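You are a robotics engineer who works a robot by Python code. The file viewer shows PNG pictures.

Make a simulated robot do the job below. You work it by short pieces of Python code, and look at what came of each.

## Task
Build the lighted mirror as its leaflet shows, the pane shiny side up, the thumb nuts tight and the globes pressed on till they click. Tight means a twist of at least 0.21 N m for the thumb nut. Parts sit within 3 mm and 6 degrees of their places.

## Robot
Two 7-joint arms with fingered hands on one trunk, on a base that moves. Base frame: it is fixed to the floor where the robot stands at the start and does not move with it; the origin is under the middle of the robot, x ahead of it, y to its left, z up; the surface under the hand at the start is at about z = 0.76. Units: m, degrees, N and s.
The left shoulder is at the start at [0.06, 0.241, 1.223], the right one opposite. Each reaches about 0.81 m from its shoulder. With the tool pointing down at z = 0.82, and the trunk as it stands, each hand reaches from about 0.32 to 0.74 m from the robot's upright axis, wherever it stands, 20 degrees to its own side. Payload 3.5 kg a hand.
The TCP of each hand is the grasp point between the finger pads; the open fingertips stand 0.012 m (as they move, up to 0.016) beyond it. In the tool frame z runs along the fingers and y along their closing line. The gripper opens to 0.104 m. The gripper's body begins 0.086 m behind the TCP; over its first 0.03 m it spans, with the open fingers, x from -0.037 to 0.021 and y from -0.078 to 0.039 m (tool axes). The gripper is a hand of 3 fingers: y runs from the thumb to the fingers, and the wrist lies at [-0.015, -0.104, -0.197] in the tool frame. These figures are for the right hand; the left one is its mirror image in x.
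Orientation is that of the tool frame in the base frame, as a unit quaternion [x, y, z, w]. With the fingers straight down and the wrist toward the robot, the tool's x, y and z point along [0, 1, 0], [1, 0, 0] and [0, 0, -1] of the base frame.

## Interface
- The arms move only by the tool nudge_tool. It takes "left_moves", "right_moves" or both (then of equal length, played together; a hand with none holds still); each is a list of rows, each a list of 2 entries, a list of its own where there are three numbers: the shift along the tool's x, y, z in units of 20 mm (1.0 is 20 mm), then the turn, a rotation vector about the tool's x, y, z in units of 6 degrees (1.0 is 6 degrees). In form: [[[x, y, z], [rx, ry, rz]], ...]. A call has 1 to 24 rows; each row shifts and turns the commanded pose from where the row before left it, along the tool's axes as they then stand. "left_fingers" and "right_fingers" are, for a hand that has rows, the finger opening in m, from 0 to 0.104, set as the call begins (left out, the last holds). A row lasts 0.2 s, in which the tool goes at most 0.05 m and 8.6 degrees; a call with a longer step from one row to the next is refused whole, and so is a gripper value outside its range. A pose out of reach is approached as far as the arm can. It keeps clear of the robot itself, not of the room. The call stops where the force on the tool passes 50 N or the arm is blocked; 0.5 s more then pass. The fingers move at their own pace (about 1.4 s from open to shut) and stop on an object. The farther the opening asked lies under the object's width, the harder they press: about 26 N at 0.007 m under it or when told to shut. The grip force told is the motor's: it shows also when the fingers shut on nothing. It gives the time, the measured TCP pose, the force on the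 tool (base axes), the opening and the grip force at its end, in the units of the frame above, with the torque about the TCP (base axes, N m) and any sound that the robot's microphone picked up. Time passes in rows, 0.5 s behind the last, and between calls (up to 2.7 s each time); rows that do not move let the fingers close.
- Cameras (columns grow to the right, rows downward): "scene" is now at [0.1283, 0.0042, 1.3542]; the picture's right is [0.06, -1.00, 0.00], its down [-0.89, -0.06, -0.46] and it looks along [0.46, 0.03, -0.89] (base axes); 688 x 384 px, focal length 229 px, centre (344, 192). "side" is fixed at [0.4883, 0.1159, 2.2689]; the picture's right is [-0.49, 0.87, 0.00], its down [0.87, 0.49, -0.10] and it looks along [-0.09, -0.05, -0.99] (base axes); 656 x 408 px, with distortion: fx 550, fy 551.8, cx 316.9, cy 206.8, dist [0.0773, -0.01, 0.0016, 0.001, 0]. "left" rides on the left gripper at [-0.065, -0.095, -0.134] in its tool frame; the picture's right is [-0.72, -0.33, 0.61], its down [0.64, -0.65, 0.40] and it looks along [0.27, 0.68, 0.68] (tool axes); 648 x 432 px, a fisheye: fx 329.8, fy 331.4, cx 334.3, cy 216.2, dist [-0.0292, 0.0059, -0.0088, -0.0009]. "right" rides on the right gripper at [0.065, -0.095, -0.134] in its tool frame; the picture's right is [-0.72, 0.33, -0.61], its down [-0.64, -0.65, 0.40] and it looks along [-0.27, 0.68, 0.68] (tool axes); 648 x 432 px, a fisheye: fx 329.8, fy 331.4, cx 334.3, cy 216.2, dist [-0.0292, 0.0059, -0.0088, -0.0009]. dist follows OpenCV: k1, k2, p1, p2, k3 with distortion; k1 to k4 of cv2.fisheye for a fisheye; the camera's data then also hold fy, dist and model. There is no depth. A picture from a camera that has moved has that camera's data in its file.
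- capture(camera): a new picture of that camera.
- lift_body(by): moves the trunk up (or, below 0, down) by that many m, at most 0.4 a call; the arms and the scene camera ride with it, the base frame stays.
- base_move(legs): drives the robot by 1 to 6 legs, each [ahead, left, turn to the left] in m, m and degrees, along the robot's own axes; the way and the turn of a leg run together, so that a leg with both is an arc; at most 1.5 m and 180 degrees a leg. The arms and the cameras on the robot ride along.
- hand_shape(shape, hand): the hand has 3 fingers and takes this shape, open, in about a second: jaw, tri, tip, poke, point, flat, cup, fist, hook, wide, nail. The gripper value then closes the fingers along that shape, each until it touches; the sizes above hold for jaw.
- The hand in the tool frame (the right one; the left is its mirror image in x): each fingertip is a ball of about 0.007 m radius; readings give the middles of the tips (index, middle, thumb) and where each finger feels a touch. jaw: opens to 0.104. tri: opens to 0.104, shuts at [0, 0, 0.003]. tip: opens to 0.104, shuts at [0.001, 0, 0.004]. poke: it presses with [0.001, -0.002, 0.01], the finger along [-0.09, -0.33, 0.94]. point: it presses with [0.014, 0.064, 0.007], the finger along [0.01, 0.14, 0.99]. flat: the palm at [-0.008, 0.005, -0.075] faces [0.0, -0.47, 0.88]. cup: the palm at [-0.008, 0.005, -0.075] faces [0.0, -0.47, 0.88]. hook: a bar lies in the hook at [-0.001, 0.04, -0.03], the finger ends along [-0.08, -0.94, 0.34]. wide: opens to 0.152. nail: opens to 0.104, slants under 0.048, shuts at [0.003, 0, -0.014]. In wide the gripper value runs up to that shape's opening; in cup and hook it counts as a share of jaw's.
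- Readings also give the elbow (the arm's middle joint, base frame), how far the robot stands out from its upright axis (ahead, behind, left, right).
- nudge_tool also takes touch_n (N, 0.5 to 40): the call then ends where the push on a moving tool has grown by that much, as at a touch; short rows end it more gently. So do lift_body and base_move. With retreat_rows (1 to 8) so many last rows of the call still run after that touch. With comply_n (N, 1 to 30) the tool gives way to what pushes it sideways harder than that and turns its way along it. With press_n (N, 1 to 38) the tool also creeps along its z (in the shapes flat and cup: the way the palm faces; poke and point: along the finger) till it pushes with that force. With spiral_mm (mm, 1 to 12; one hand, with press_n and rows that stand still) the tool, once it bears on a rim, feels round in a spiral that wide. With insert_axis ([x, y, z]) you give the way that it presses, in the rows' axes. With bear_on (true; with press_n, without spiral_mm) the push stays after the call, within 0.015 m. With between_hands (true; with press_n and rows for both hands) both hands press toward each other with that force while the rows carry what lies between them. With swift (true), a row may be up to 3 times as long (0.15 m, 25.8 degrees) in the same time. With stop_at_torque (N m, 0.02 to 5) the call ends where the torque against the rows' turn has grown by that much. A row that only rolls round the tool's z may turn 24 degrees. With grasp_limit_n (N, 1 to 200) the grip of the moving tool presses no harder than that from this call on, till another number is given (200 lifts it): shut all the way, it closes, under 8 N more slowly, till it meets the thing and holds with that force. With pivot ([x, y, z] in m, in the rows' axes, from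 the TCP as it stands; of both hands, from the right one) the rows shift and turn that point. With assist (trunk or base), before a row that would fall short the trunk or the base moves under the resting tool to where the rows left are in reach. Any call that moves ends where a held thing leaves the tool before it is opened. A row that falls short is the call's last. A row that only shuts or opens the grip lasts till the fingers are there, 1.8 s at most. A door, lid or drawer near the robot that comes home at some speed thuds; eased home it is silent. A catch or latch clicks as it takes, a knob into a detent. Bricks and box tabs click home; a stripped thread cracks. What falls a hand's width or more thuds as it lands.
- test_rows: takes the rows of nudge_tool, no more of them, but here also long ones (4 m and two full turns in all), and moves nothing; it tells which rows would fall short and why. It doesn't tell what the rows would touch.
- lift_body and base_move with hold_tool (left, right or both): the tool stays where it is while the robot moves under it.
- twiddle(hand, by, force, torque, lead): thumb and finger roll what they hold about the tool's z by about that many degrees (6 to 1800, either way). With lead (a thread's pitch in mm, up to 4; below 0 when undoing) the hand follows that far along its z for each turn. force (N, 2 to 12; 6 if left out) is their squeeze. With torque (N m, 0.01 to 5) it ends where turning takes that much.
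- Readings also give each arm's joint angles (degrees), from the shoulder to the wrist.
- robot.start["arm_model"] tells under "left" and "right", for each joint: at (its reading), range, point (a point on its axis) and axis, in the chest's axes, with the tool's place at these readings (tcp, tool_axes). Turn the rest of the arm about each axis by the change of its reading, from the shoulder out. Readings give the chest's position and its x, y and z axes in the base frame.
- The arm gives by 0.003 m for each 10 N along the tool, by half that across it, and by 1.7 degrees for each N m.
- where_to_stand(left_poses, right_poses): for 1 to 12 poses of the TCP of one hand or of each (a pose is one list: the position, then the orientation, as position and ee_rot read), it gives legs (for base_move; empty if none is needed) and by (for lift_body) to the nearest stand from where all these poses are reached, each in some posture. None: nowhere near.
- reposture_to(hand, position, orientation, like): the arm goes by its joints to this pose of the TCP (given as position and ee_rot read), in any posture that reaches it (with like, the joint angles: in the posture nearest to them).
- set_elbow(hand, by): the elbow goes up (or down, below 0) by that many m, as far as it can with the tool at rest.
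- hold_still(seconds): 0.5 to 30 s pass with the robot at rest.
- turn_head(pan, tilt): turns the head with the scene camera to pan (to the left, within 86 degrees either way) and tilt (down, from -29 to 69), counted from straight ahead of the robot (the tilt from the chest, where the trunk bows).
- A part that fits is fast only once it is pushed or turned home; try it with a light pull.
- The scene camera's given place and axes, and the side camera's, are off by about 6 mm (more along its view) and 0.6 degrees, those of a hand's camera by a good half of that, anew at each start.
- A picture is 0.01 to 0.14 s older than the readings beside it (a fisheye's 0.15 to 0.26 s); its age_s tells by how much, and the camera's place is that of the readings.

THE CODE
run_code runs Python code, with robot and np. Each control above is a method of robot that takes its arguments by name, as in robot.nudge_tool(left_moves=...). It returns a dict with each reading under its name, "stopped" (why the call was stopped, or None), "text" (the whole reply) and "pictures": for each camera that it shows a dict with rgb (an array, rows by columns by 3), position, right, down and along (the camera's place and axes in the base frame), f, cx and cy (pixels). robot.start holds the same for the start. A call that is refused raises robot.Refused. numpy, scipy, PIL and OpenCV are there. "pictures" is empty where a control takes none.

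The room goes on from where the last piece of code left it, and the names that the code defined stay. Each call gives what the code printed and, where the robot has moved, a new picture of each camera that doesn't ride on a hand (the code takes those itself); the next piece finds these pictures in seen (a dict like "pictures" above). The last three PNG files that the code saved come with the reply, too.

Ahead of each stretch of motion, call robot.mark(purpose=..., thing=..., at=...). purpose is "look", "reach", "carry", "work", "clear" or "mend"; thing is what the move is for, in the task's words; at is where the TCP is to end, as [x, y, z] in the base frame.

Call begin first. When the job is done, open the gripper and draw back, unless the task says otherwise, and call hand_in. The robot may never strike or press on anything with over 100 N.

Request:
begin()

```text
The code runs in /workdir/runs/start0.
time_s: 0.0
left_position: [0.5066, 0.1687, 1.0911]
left_ee_rot: [0.707, 0.707, 0.0, 0.0]
left_force: [-0.6, -0.9, 0.3]
left_moment: [0.02, 0.03, 0.01]
left_grip_width: 0.1035
left_gripper_force: 0.1
left_shape: jaw
left_fingertips: [[-0.0057, 0.0574, 0.0034], [0.0111, 0.0594, 0.004], [0.0005, -0.0588, 0.0023]]
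left_joint angles: [64.1, 26.9, -34.7, 117.2, 37.2, -115.1, 46.7]
left_elbow: [0.3057, 0.3629, 1.0927]
right_position: [0.4704, -0.2055, 1.0006]
right_ee_rot: [0.707, 0.707, 0.0, 0.0]
right_force: [-0.5, -0.5, -0.6]
right_moment: [0.03, -0.01, 0.03]
right_grip_width: 0.1035
right_gripper_force: 0.0
right_shape: jaw
right_fingertips: [[0.0053, 0.0592, 0.0023], [-0.011, 0.0591, 0.0037], [0.0, -0.0591, 0.0021]]
right_joint angles: [33.5, 12.1, -11.4, 127.8, 10.7, -115.1, 18.1]
right_elbow: [0.2178, -0.2963, 0.9708]
trunk travel left (down, up): [-0.319, 0.435]
robot x, y, heading: [-0.0003, -0.0007, -0.0]
stands out: [0.582, 0.24, 0.435, 0.357]
chest position: [0.0403, 0.0009, 1.225]
chest axes: [[0.9936, 0.0, -0.1127], [0.0, 1.0, 0.0], [0.1127, 0.0, 0.9936]]
head pan, tilt: [3.7, 62.8]
at 0 s; pictures: scene, side
```

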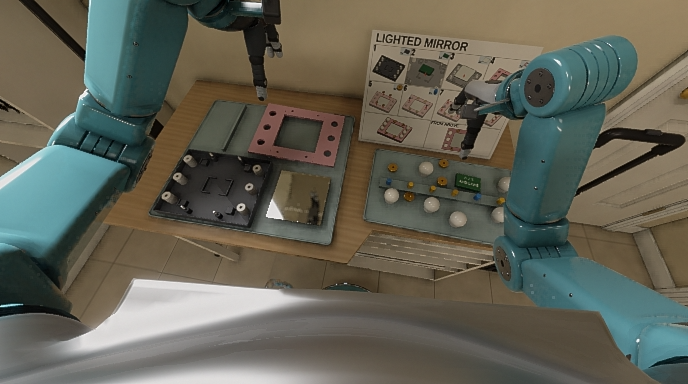

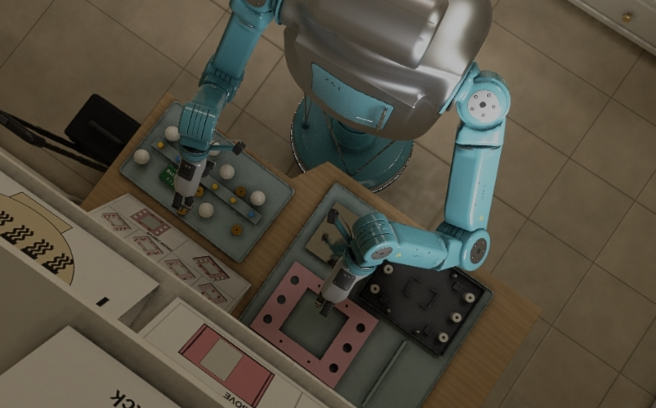

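```python
import numpy as np, cv2
from PIL import Image
print(robot.start.keys())
P={}
for c in ['scene','side','left','right']:
    r=robot.capture(camera=c)
    print(r.keys())
    p=r['pictures'][c]; P[c]=p
    print(c,{k:v for k,v in p.items() if k!='rgb'})
def save(name,rgb,scale=2,box=None):
    a=rgb if box is None else rgb[box[1]:box[3],box[0]:box[2]]
    a=cv2.resize(a,None,fx=scale,fy=scale,interpolation=cv2.INTER_CUBIC)
    Image.fromarray(a).save(name)
save('l.png',P['left']['rgb'],2);save('r.png',P['right']['rgb'],2);save('s.png',P['scene']['rgb'],6,(350,20,560,170))
print(robot.start['arm_model'])
```

```text
dict_keys(['stopped', 'text', 'time_s', 'left_position', 'left_ee_rot', 'left_force', 'left_moment', 'left_grip_width', 'left_gripper_force', 'left_shape', 'left_fingertips', 'left_joint angles', 'left_elbow', 'right_position', 'right_ee_rot', 'right_force', 'right_moment', 'right_grip_width', 'right_gripper_force', 'right_shape', 'right_fingertips', 'right_joint angles', 'right_elbow', 'trunk travel left (down, up)', 'robot x, y, heading', 'stands out', 'chest position', 'chest axes', 'head pan, tilt', 'pictures', 'arm_model'])
dict_keys(['stopped', 'text', 'taken', 'pictures'])
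scene {'position': array([0.1283, 0.0042, 1.3542]), 'right': array([ 0.0638, -0.998 ,  0.    ]), 'down': array([-0.8876, -0.0568, -0.4572]), 'along': array([ 0.4562,  0.0292, -0.8894]), 'f': 228.8, 'cx': 344.0, 'cy': 192.0, 'age_s': 0.029}
dict_keys(['stopped', 'text', 'taken', 'pictures'])
side {'position': array([0.4883, 0.1159, 2.2689]), 'right': array([-0.491 ,  0.8712,  0.    ]), 'down': array([ 0.8665,  0.4884, -0.103 ]), 'along': array([-0.0898, -0.0506, -0.9947]), 'f': 550.0, 'cx': 316.9, 'cy': 206.8, 'fy': 551.8, 'dist': array([ 0.0773, -0.01  ,  0.0016,  0.001 ,  0.    ]), 'model': 'radial', 'age_s': 0.081}
dict_keys(['stopped', 'text', 'taken', 'pictures'])
left {'position': array([0.4108, 0.1036, 1.2239]), 'right': array([-0.3254, -0.7192, -0.6139]), 'down': array([-0.6539,  0.6401, -0.4033]), 'along': array([ 0.683 ,  0.2702, -0.6785]), 'f': 329.8, 'cx': 334.3, 'cy': 216.2, 'fy': 331.4, 'dist': array([-0.0292,  0.0059, -0.0088, -0.0009]), 'model': 'fisheye', 'age_s': 0.239}
dict_keys(['stopped', 'text', 'taken', 'pictures'])
right {'position': array([ 0.376 , -0.1409,  1.1372]), 'right': array([ 0.3275, -0.7183,  0.6137]), 'down': array([-0.6522, -0.6419, -0.4033]), 'along': array([ 0.6836, -0.2683, -0.6788]), 'f': 329.8, 'cx': 334.3, 'cy': 216.2, 'fy': 331.4, 'dist': array([-0.0292,  0.0059, -0.0088, -0.0009]), 'model': 'fisheye', 'age_s': 0.198}
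{'left': {'at': [64.06, 26.87, -34.75, 117.17, 37.24, -115.09, 46.66], 'range': [[-66.0, 170.0], [-23.0, 147.0], [-147.0, 147.0], [2.0, 144.0], [-164.0, 164.0], [-115.0, 115.0], [-172.0, 172.0]], 'point': [[0.02, 0.1735, 0.0], [0.02, 0.2405, 0.0], [0.0926, 0.2814, -0.0353], [0.2789, 0.3622, -0.0997], [0.3214, 0.3084, -0.036], [0.3516, 0.1837, 0.1032], [0.3894, 0.1837, 0.0633]], 'axis': [[0.0, -1.0, 0.0], [0.4375, 0.0, 0.8992], [-0.8021, -0.452, 0.3902], [0.0846, -0.7329, -0.675], [-0.1596, 0.6587, -0.7353], [-0.5279, -0.6863, -0.5003], [-0.6878, -0.0001, 0.7259]], 'slides': [False, False, False, False, False, False, False], 'tcp': [0.4776, 0.1687, -0.081], 'tool_axes': [[0.0, 1.0, 0.0001], [0.9937, 0.0, 0.1125], [0.1125, 0.0001, -0.9937]]}, 'right': {'at': [33.52, 12.08, -11.38, 127.81, 10.71, -115.12, 18.05], 'range': [[-66.0, 170.0], [-23.0, 147.0], [-147.0, 147.0], [2.0, 144.0], [-164.0, 164.0], [-115.0, 115.0], [-172.0, 172.0]], 'point': [[0.02, -0.1735, 0.0], [0.02, -0.2405, 0.0], [0.0689, -0.2595, -0.0738], [0.207, -0.2981, -0.2313], [0.2637, -0.2744, -0.1607], [0.3267, -0.2213, 0.0097], [0.3645, -0.2213, -0.0302]], 'axis': [[0.0, -1.0, 0.0], [-0.8337, 0.0, -0.5522], [0.54, -0.2093, -0.8153], [0.0512, -0.9586, 0.2801], [0.3328, 0.2808, 0.9002], [0.2253, -0.9507, 0.2133], [0.6879, 0.0002, -0.7259]], 'slides': [False, False, False, False, False, False, False], 'tcp': [0.4527, -0.2062, -0.1745], 'tool_axes': [[-0.0003, 1.0, -0.0001], [0.9937, 0.0003, 0.1125], [0.1125, 0.0, -0.9937]]}}
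at 0 s; pictures: l.png, r.png, s.png
```

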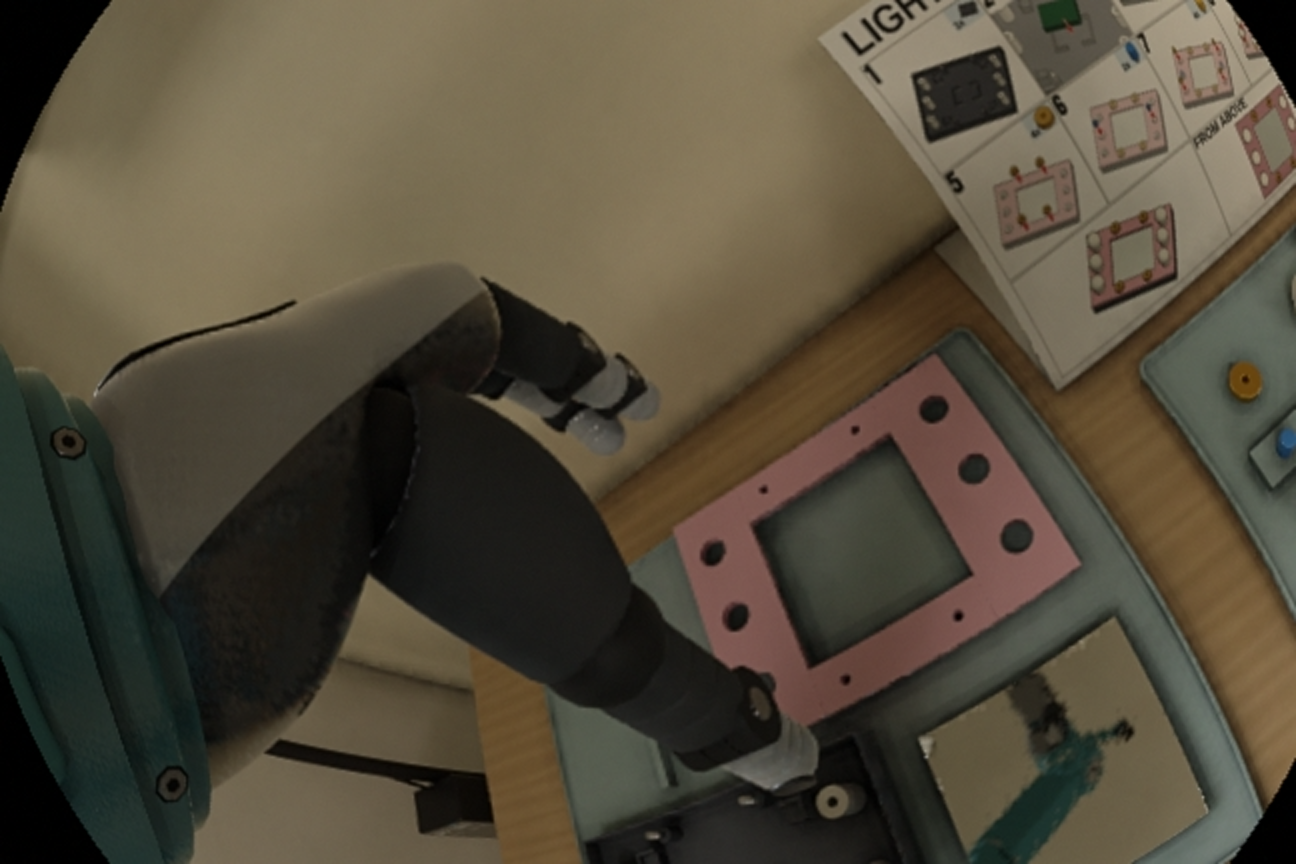

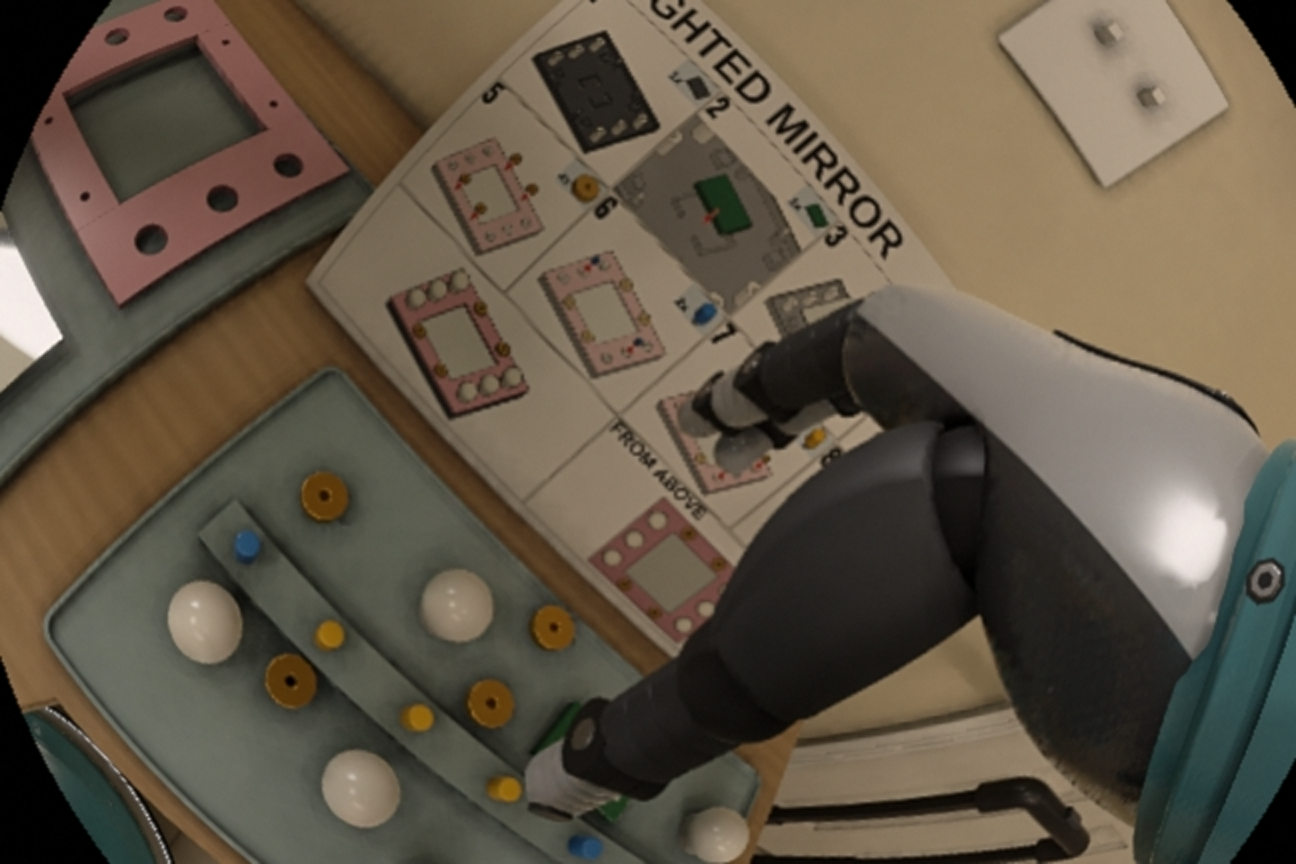

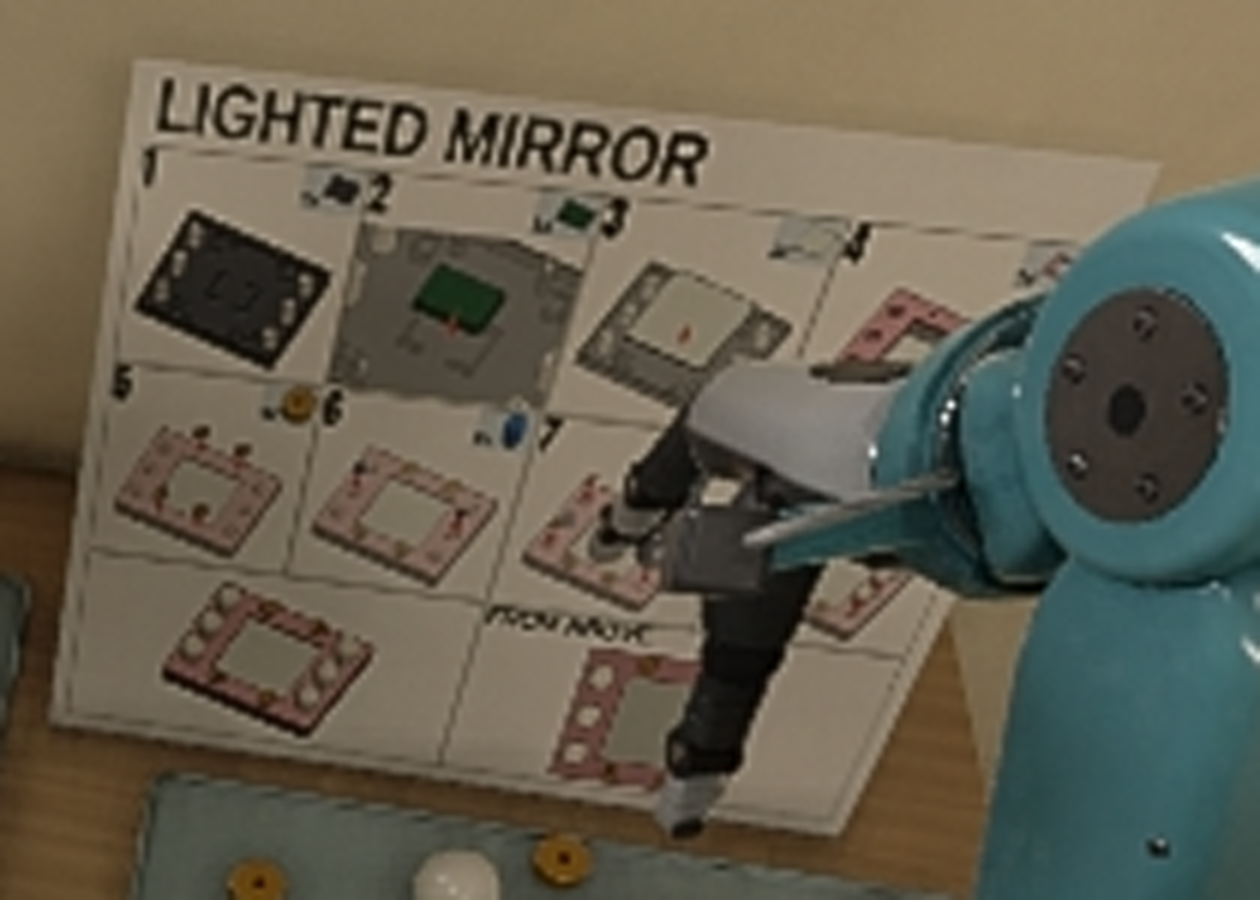

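```python
from scipy.spatial.transform import Rotation as R
def cap(c,n=1):
    ps=[robot.capture(camera=c)['pictures'][c] for i in range(n)]
    p=dict(ps[-1])
    if n>1: p['rgb']=np.clip(np.mean([q['rgb'].astype(float) for q in ps],0)+.5,0,255).astype(np.uint8)
    return p
def camR(p):
    M=np.array([p['right'],p['down'],p['along']],float)
    U,S,Vt=np.linalg.svd(M); return U@Vt
def proj(p,X):
    X=np.asarray(X,float); sh=X.shape[:-1]
    Y=(X.reshape(-1,3)-p['position'])@camR(p).T
    f=p['f'];fy=p.get('fy',f);m=p.get('model')
    if m=='fisheye':
        r=np.hypot(Y[:,0],Y[:,1])+1e-12; th=np.arctan2(r,Y[:,2]);k=p['dist']
        td=th*(1+k[0]*th**2+k[1]*th**4+k[2]*th**6+k[3]*th**8)
        x=Y[:,0]/r*td;y=Y[:,1]/r*td
    else:
        x=Y[:,0]/Y[:,2];y=Y[:,1]/Y[:,2]
        if m=='radial':
            k1,k2,p1,p2,k3=p['dist'];r2=x*x+y*y;g=1+k1*r2+k2*r2**2+k3*r2**3
            x,y=x*g+2*p1*x*y+p2*(r2+2*x*x),y*g+p1*(r2+2*y*y)+2*p2*x*y
    return np.stack([f*x+p['cx'],fy*y+p['cy']],-1).reshape(sh+(2,))
def ray(p,uv):
    f=p['f'];fy=p.get('fy',f);m=p.get('model')
    x=(uv[0]-p['cx'])/f;y=(uv[1]-p['cy'])/fy
    if m=='fisheye':
        td=np.hypot(x,y)+1e-12;th=td;k=p['dist']
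        for i in range(30): th=td/(1+k[0]*th**2+k[1]*th**4+k[2]*th**6+k[3]*th**8)
        d=np.array([x/td*np.sin(th),y/td*np.sin(th),np.cos(th)])
    else:
        if m=='radial':
            x,y=cv2.undistortPoints(np.array([[[x,y]]],float),np.eye(3),np.array(p['dist'],float))[0,0]
        d=np.array([x,y,1.])
    d=camR(p).T@d
    return d/np.linalg.norm(d)
def onz(p,uv,z):
    d=ray(p,uv);return p['position']+d*(z-p['position'][2])/d[2]
def tri(obs):
    A=np.zeros((3,3));b=np.zeros(3)
    for p,uv in obs:
        d=ray(p,uv);M=np.eye(3)-np.outer(d,d);A+=M;b+=M@p['position']
    X=np.linalg.solve(A,b)
    return X,[np.round(proj(p,X)-uv,1) for p,uv in obs]
def gam(a,g):
    return (255*(a/255.)**g).astype(np.uint8)
def ortho(p,xr,yr,z,res=0.0005,name=None,grid=0.02,g=1):
    # up = +x, left=+y
    xs=np.arange(xr[1],xr[0],-res);ys=np.arange(yr[1],yr[0],-res)
    Xg,Yg=np.meshgrid(xs,ys,indexing='ij')
    uv=proj(p,np.stack([Xg,Yg,np.full_like(Xg,z)],-1)).astype(np.float32)
    im=cv2.remap(p['rgb'],uv[...,0],uv[...,1],cv2.INTER_CUBIC)
    if g!=1: im=gam(im,g)
    im=np.ascontiguousarray(im)
    if grid:
        for x in np.arange(np.ceil(xr[0]/grid)*grid,xr[1],grid):
            r=int(round((xr[1]-x)/res));cv2.line(im,(0,r),(8,r),(255,255,0),1);cv2.putText(im,'%.3f'%x,(10,r+4),0,0.4,(255,255,0),1)
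            for y in np.arange(np.ceil(yr[0]/grid)*grid,yr[1],grid):
                c=int(round((yr[1]-y)/res));cv2.circle(im,(c,r),1,(0,255,255),-1)
        for y in np.arange(np.ceil(yr[0]/grid)*grid,yr[1],grid):
            c=int(round((yr[1]-y)/res));cv2.line(im,(c,0),(c,8),(255,255,0),1);cv2.putText(im,'%.2f'%y,(c-16,20),0,0.4,(255,255,0),1)
    if name: Image.fromarray(im).save(name)
    return im
P0={c:cap(c,8) for c in ['scene','side','left','right']}
ortho(P0['scene'],(0.22,0.72),(-0.05,0.55),0.765,0.0005,'a.png',0.05,0.7)
ortho(P0['side'],(0.22,0.72),(-0.05,0.55),0.765,0.0005,'b.png',0.05,0.6)
ortho(P0['scene'],(0.25,0.65),(-0.5,0.05),0.765,0.0005,'c.png',0.05,0.7)
```

```text
at 0 s; pictures: a.png, b.png, c.png
```

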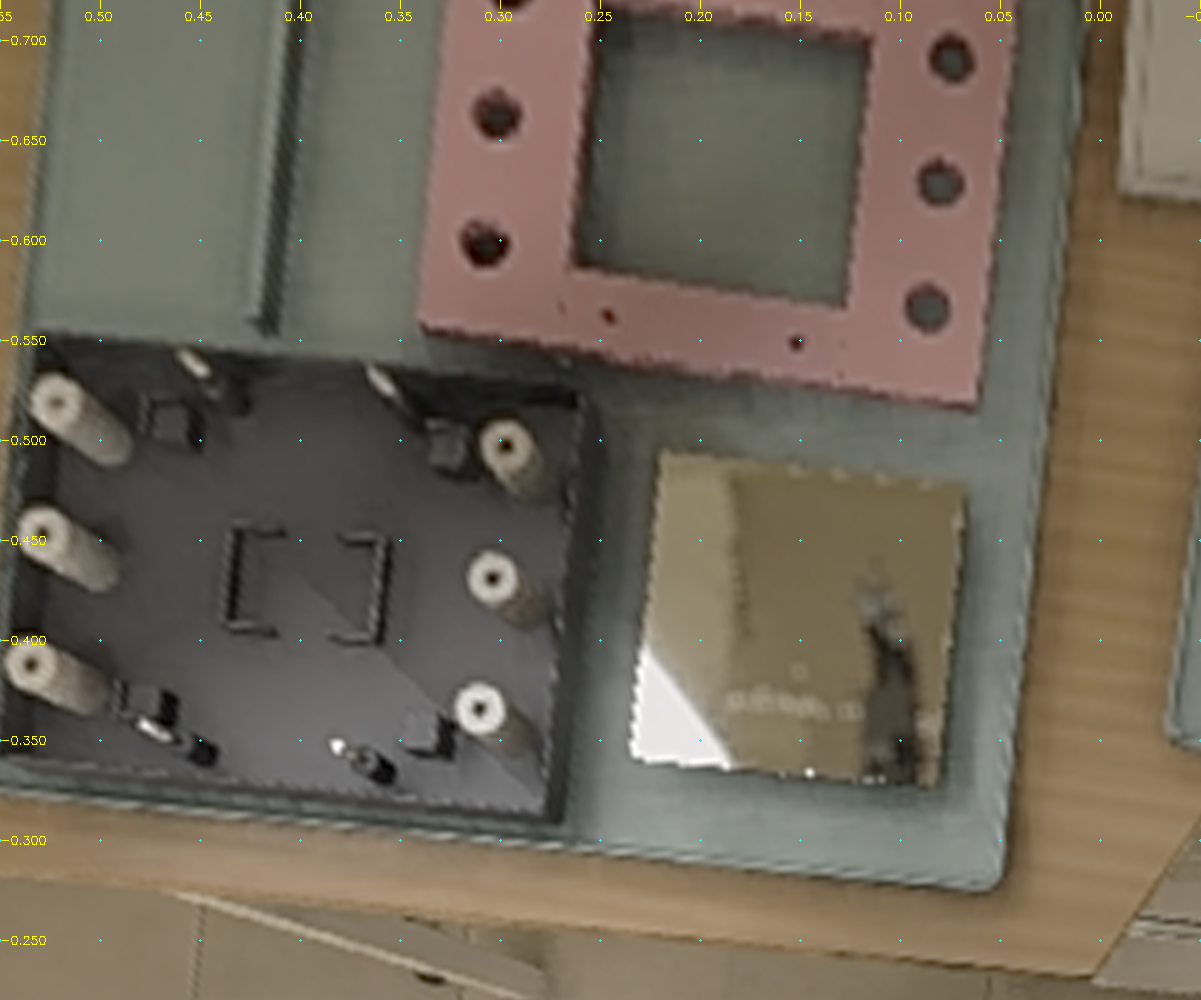

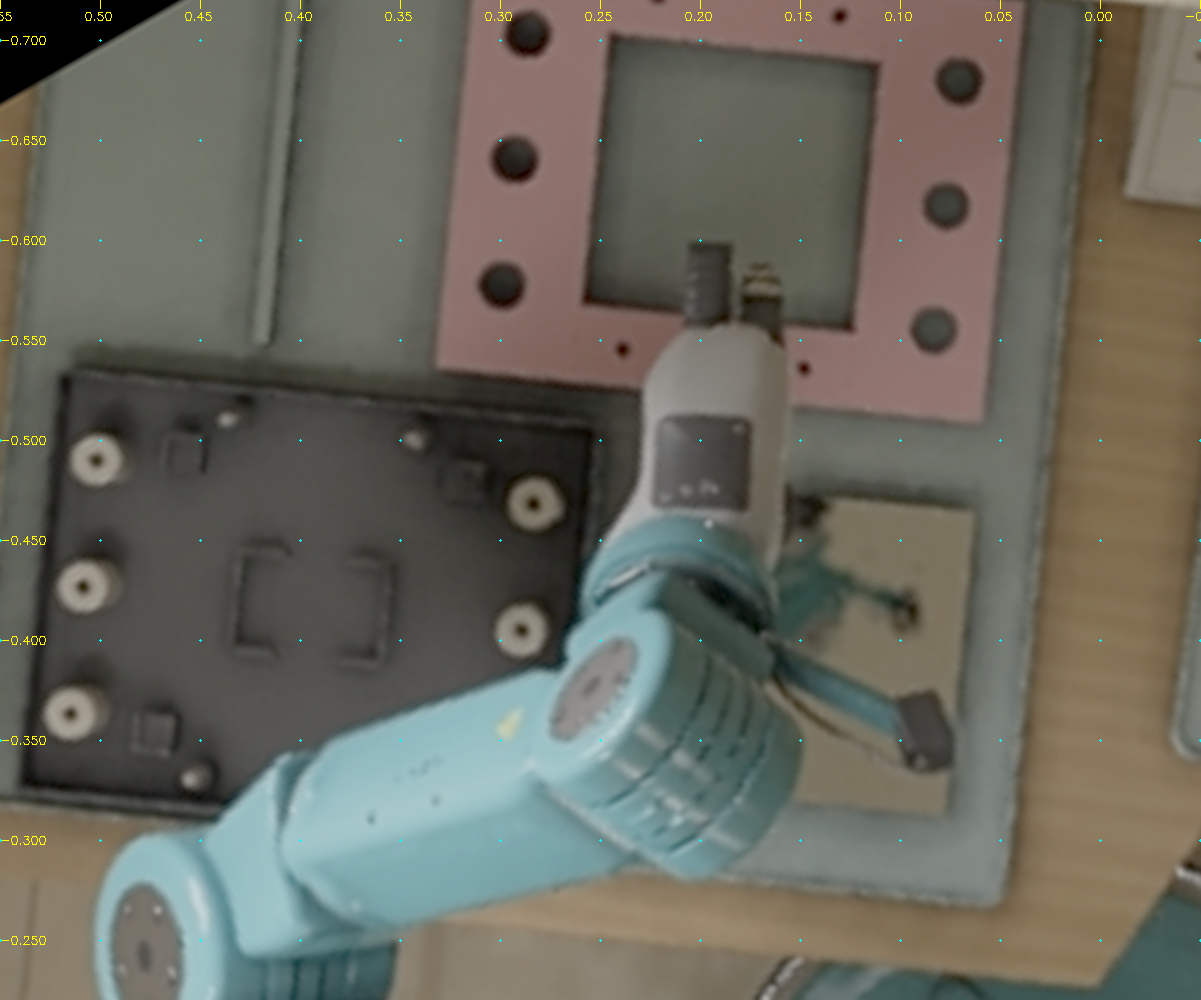

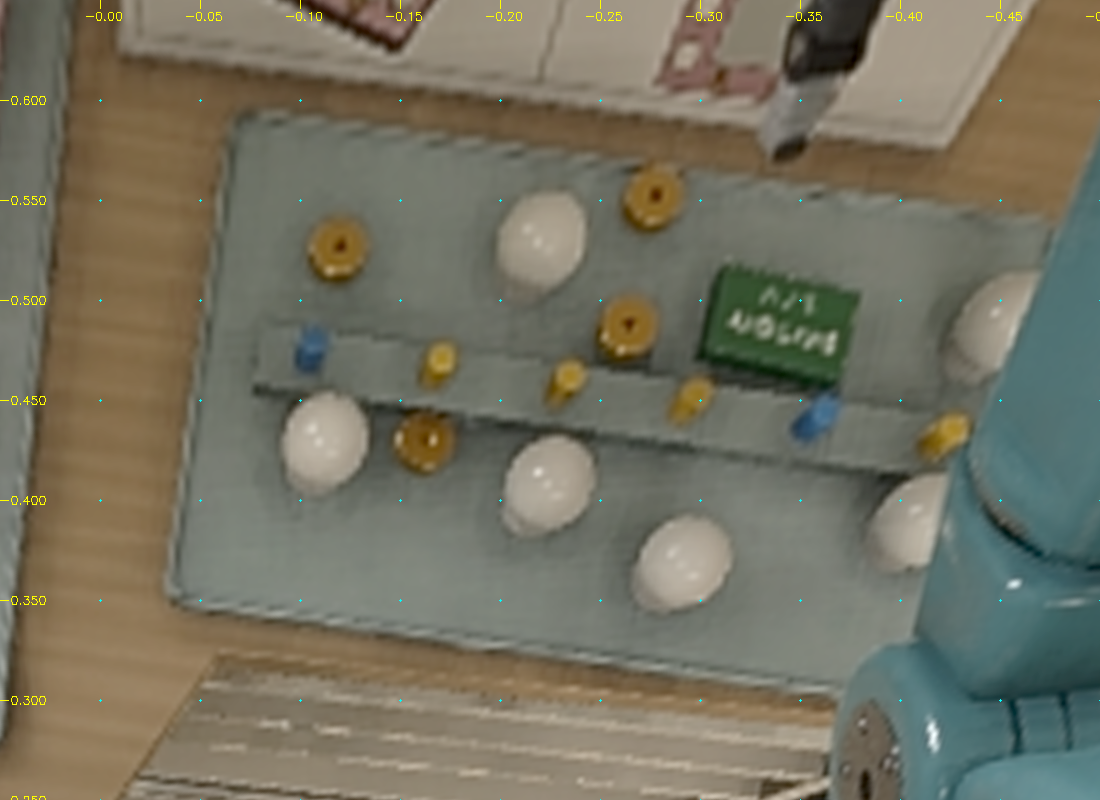

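```python
S,SD,L,Rr=P0['scene'],P0['side'],P0['left'],P0['right']
def sc(x,y): return (350+(x+.5)/6-.5,20+(y+.5)/6-.5)
def h(x,y): return ((x+.5)/2-.5,(y+.5)/2-.5)
BL,e=tri([(S,sc(48,722)),(L,h(1058,391)),(Rr,h(306,284))]);print(BL,e)
TL,e=tri([(S,sc(133,59)),(L,h(818,39))]);print(TL,e)
BRc=onz(S,sc(840,834),BL[2]);print(BRc)
def plane_img(p,O,U,V,res=0.0004,ur=(0,1),vr=(0,1)):
    nu=int(np.linalg.norm(U)*(ur[1]-ur[0])/res);nv=int(np.linalg.norm(V)*(vr[1]-vr[0])/res)
    a,b=np.meshgrid(np.linspace(*ur,nu),np.linspace(*vr,nv))
    X=O+a[...,None]*U+b[...,None]*V
    uv=proj(p,X).astype(np.float32)
    return cv2.remap(p['rgb'],uv[...,0],uv[...,1],cv2.INTER_CUBIC)
for n,p in zip('abc',[S,L,Rr]):
    Image.fromarray(gam(plane_img(p,TL,BRc-BL,BL-TL,0.0003,(-.03,1.03),(-.03,1.03)),0.75)).save(n+'.png')
```

```text
[ 0.6237672  -0.00772511  0.76979628] [array([-0.2, -0.7]), array([1.1, 2.4]), array([ 1.8, -0. ])]
[ 0.780613   -0.02659204  1.02276497] [array([ 0.2, -2.1]), array([2.3, 2.6])]
[ 0.57335565 -0.42028767  0.76979628]
at 0 s; pictures: a.png, b.png, c.png
```

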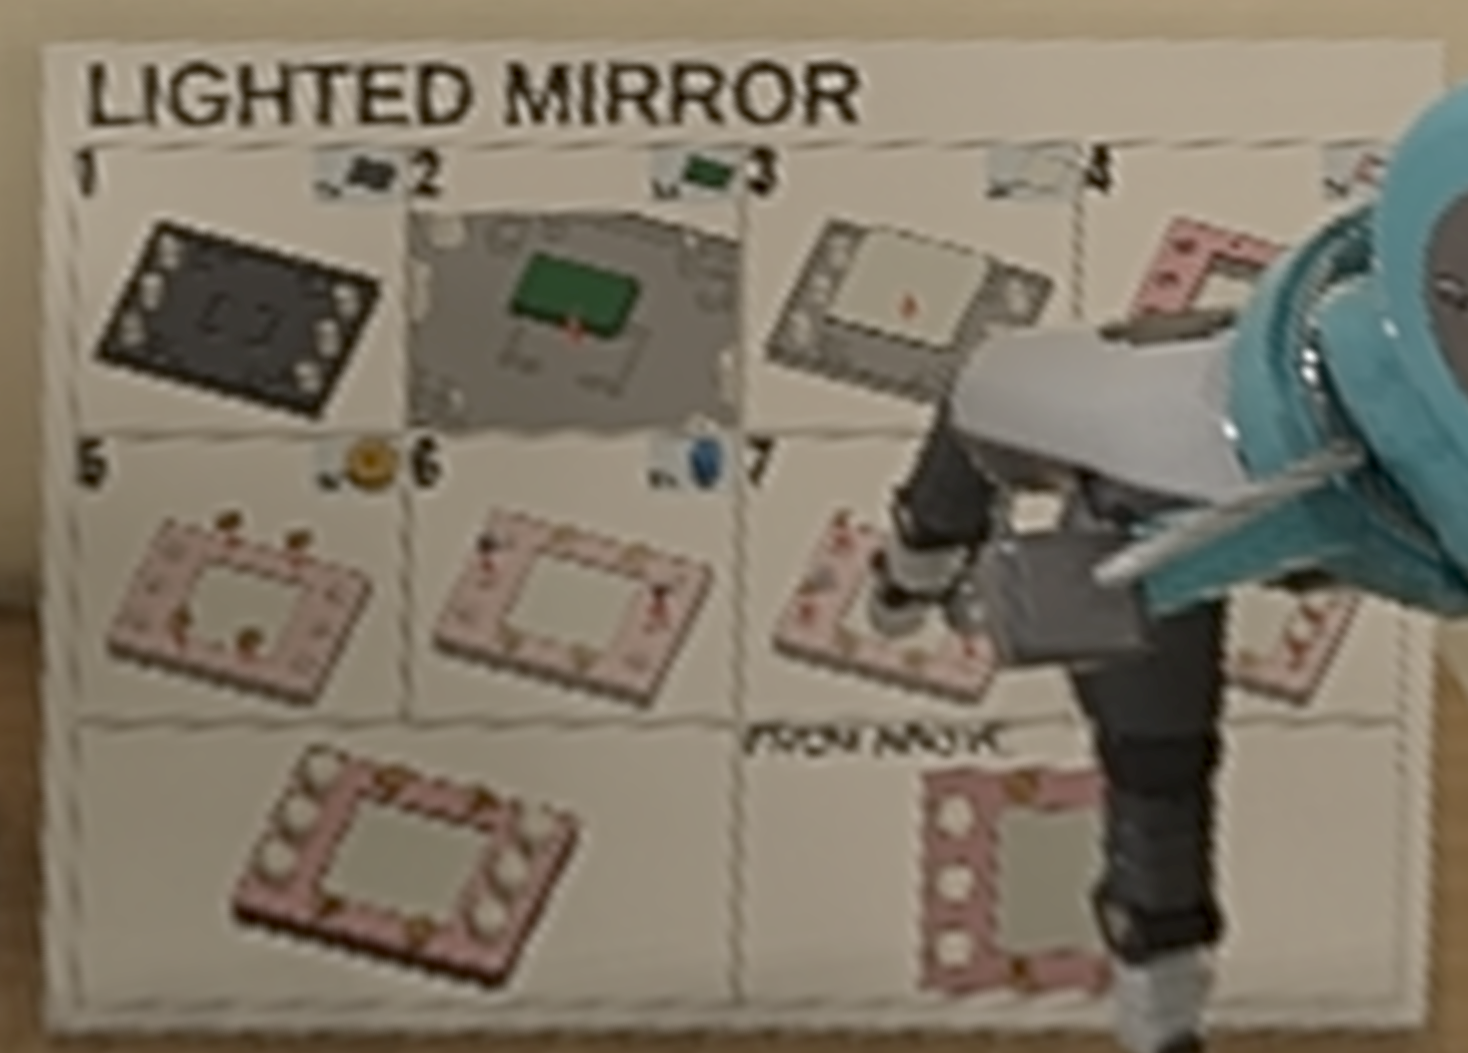

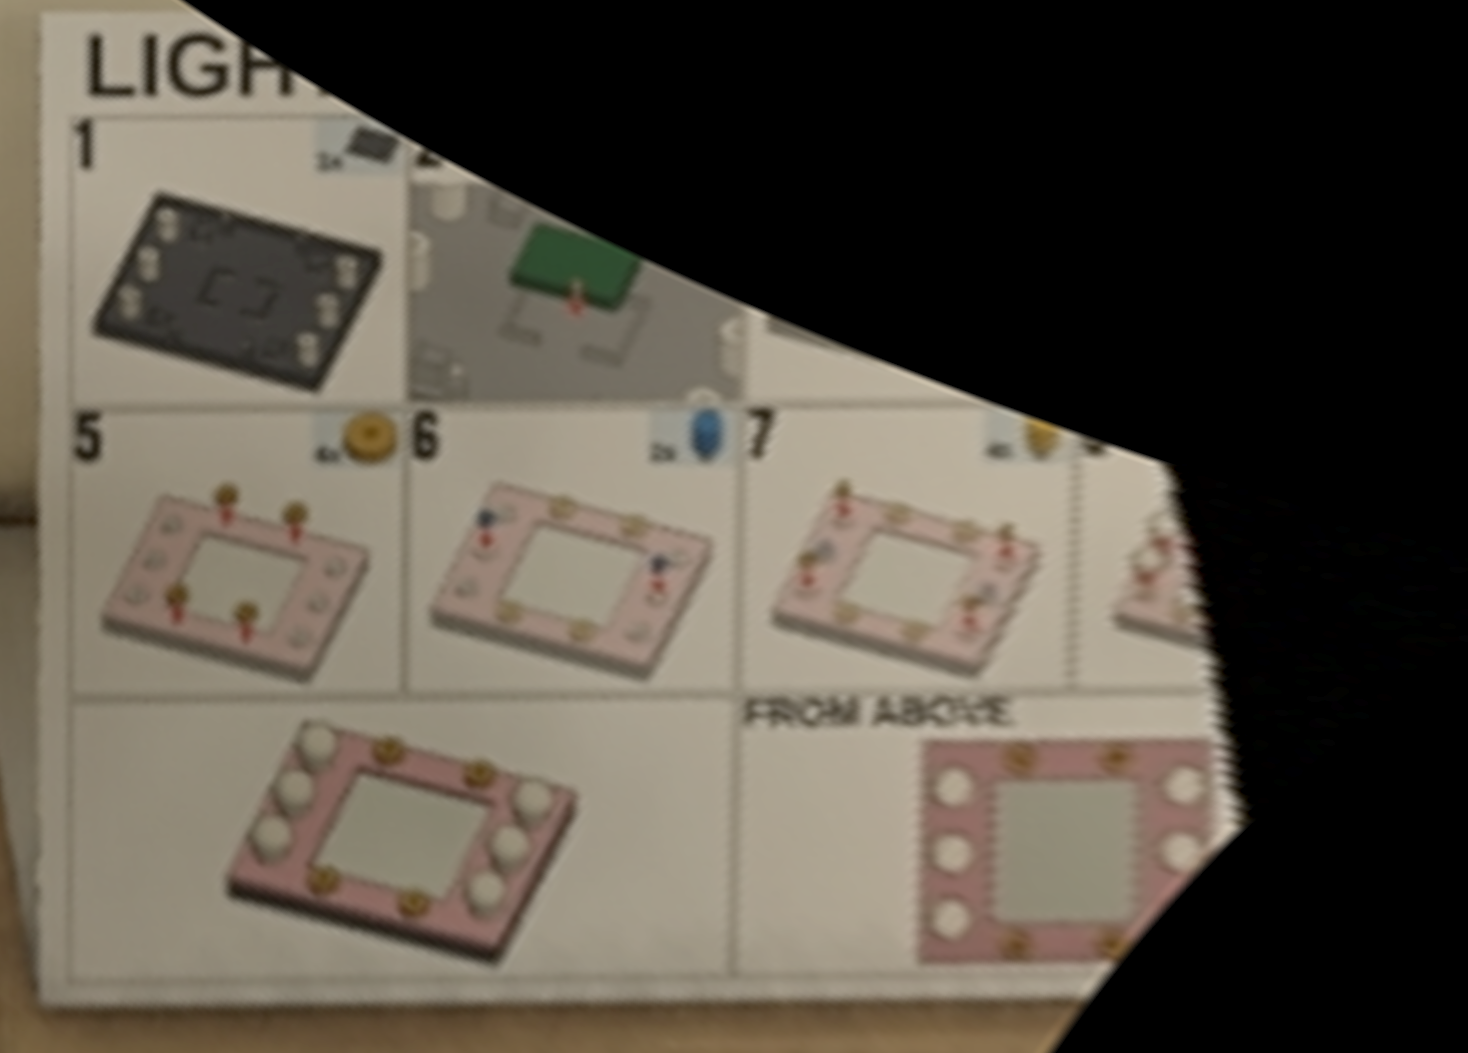

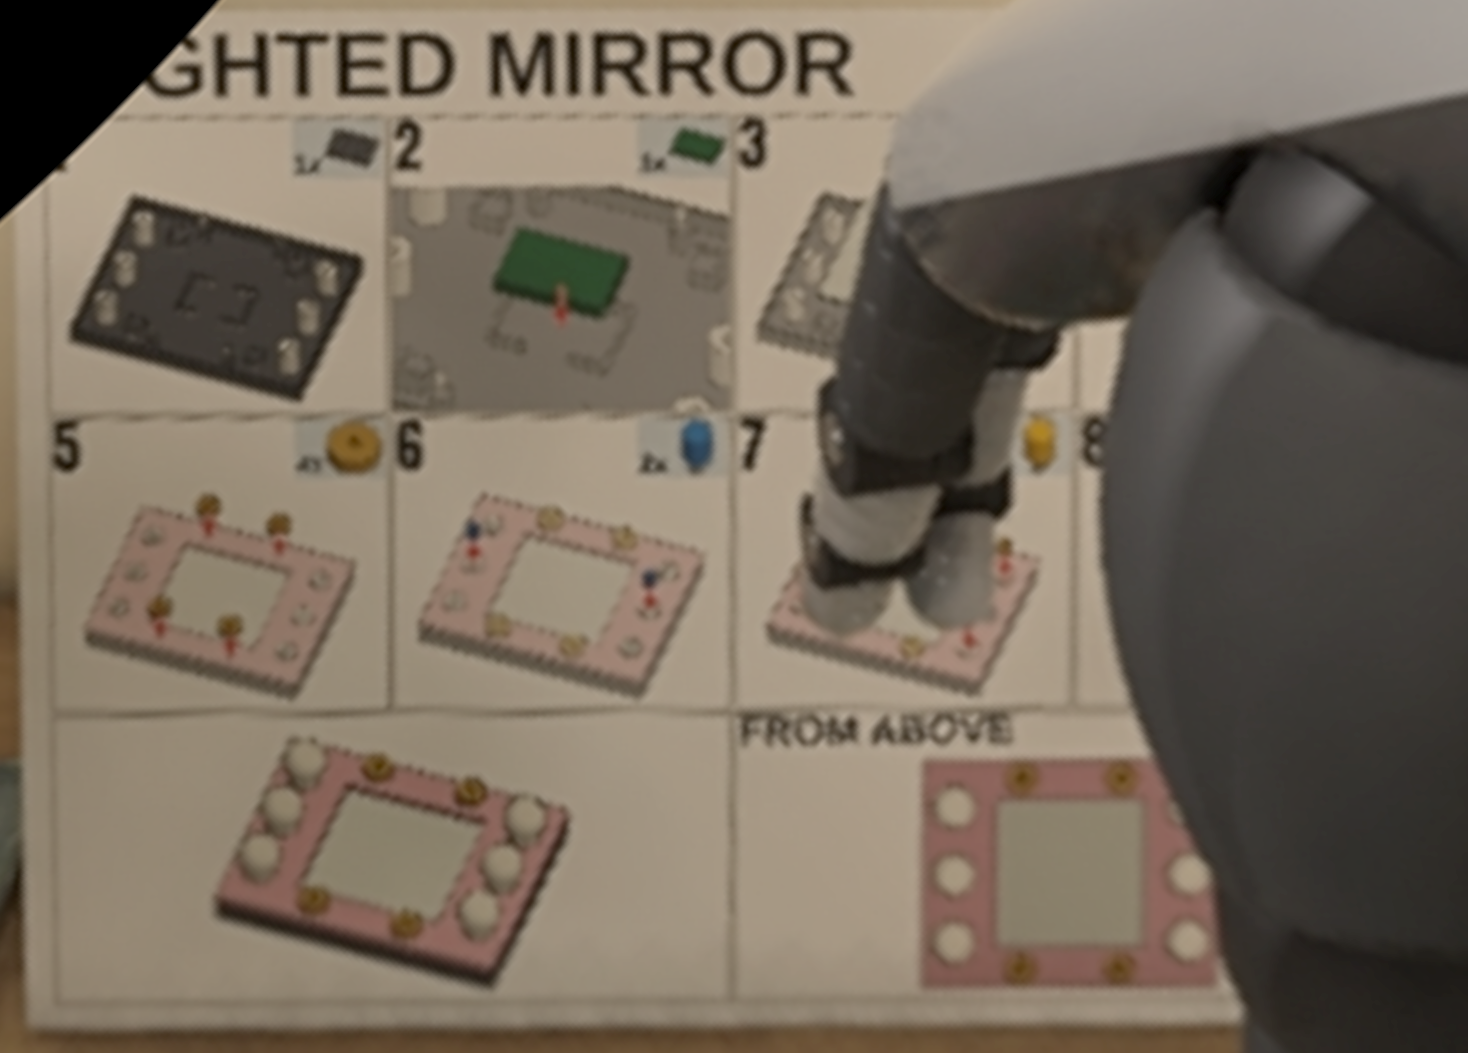

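```python
def crop(p,box,s=6,name=None,g=0.75,step=10,marks=None):
    x0,y0,x1,y1=box
    M=np.array([[s,0,-x0*s],[0,s,-y0*s]],float)
    im=cv2.warpAffine(p['rgb'],M,((x1-x0)*s,(y1-y0)*s),flags=cv2.INTER_CUBIC)
    im=np.ascontiguousarray(gam(im,g))
    for x in range(int(np.ceil(x0/step)*step),x1,step):
        cv2.line(im,((x-x0)*s,0),((x-x0)*s,6),(255,255,0),1);cv2.putText(im,str(x),((x-x0)*s-12,18),0,0.38,(255,255,0),1)
    for y in range(int(np.ceil(y0/step)*step),y1,step):
        cv2.line(im,(0,(y-y0)*s),(6,(y-y0)*s),(255,255,0),1);cv2.putText(im,str(y),(8,(y-y0)*s+4),0,0.38,(255,255,0),1)
    if marks is not None:
        for u in np.reshape(marks,(-1,2)):
            c=(int(round((u[0]-x0)*s)),int(round((u[1]-y0)*s)));cv2.drawMarker(im,c,(255,0,0),cv2.MARKER_CROSS,8,1)
    if name: Image.fromarray(im).save(name)
    return im
crop(S,(140,90,360,250),6,'a.png',0.65)
crop(SD,(230,190,500,408),5,'b.png',0.55)
crop(L,(280,150,640,432),4,'c.png',0.65)
```

```text
at 0 s; pictures: a.png, b.png, c.png
```

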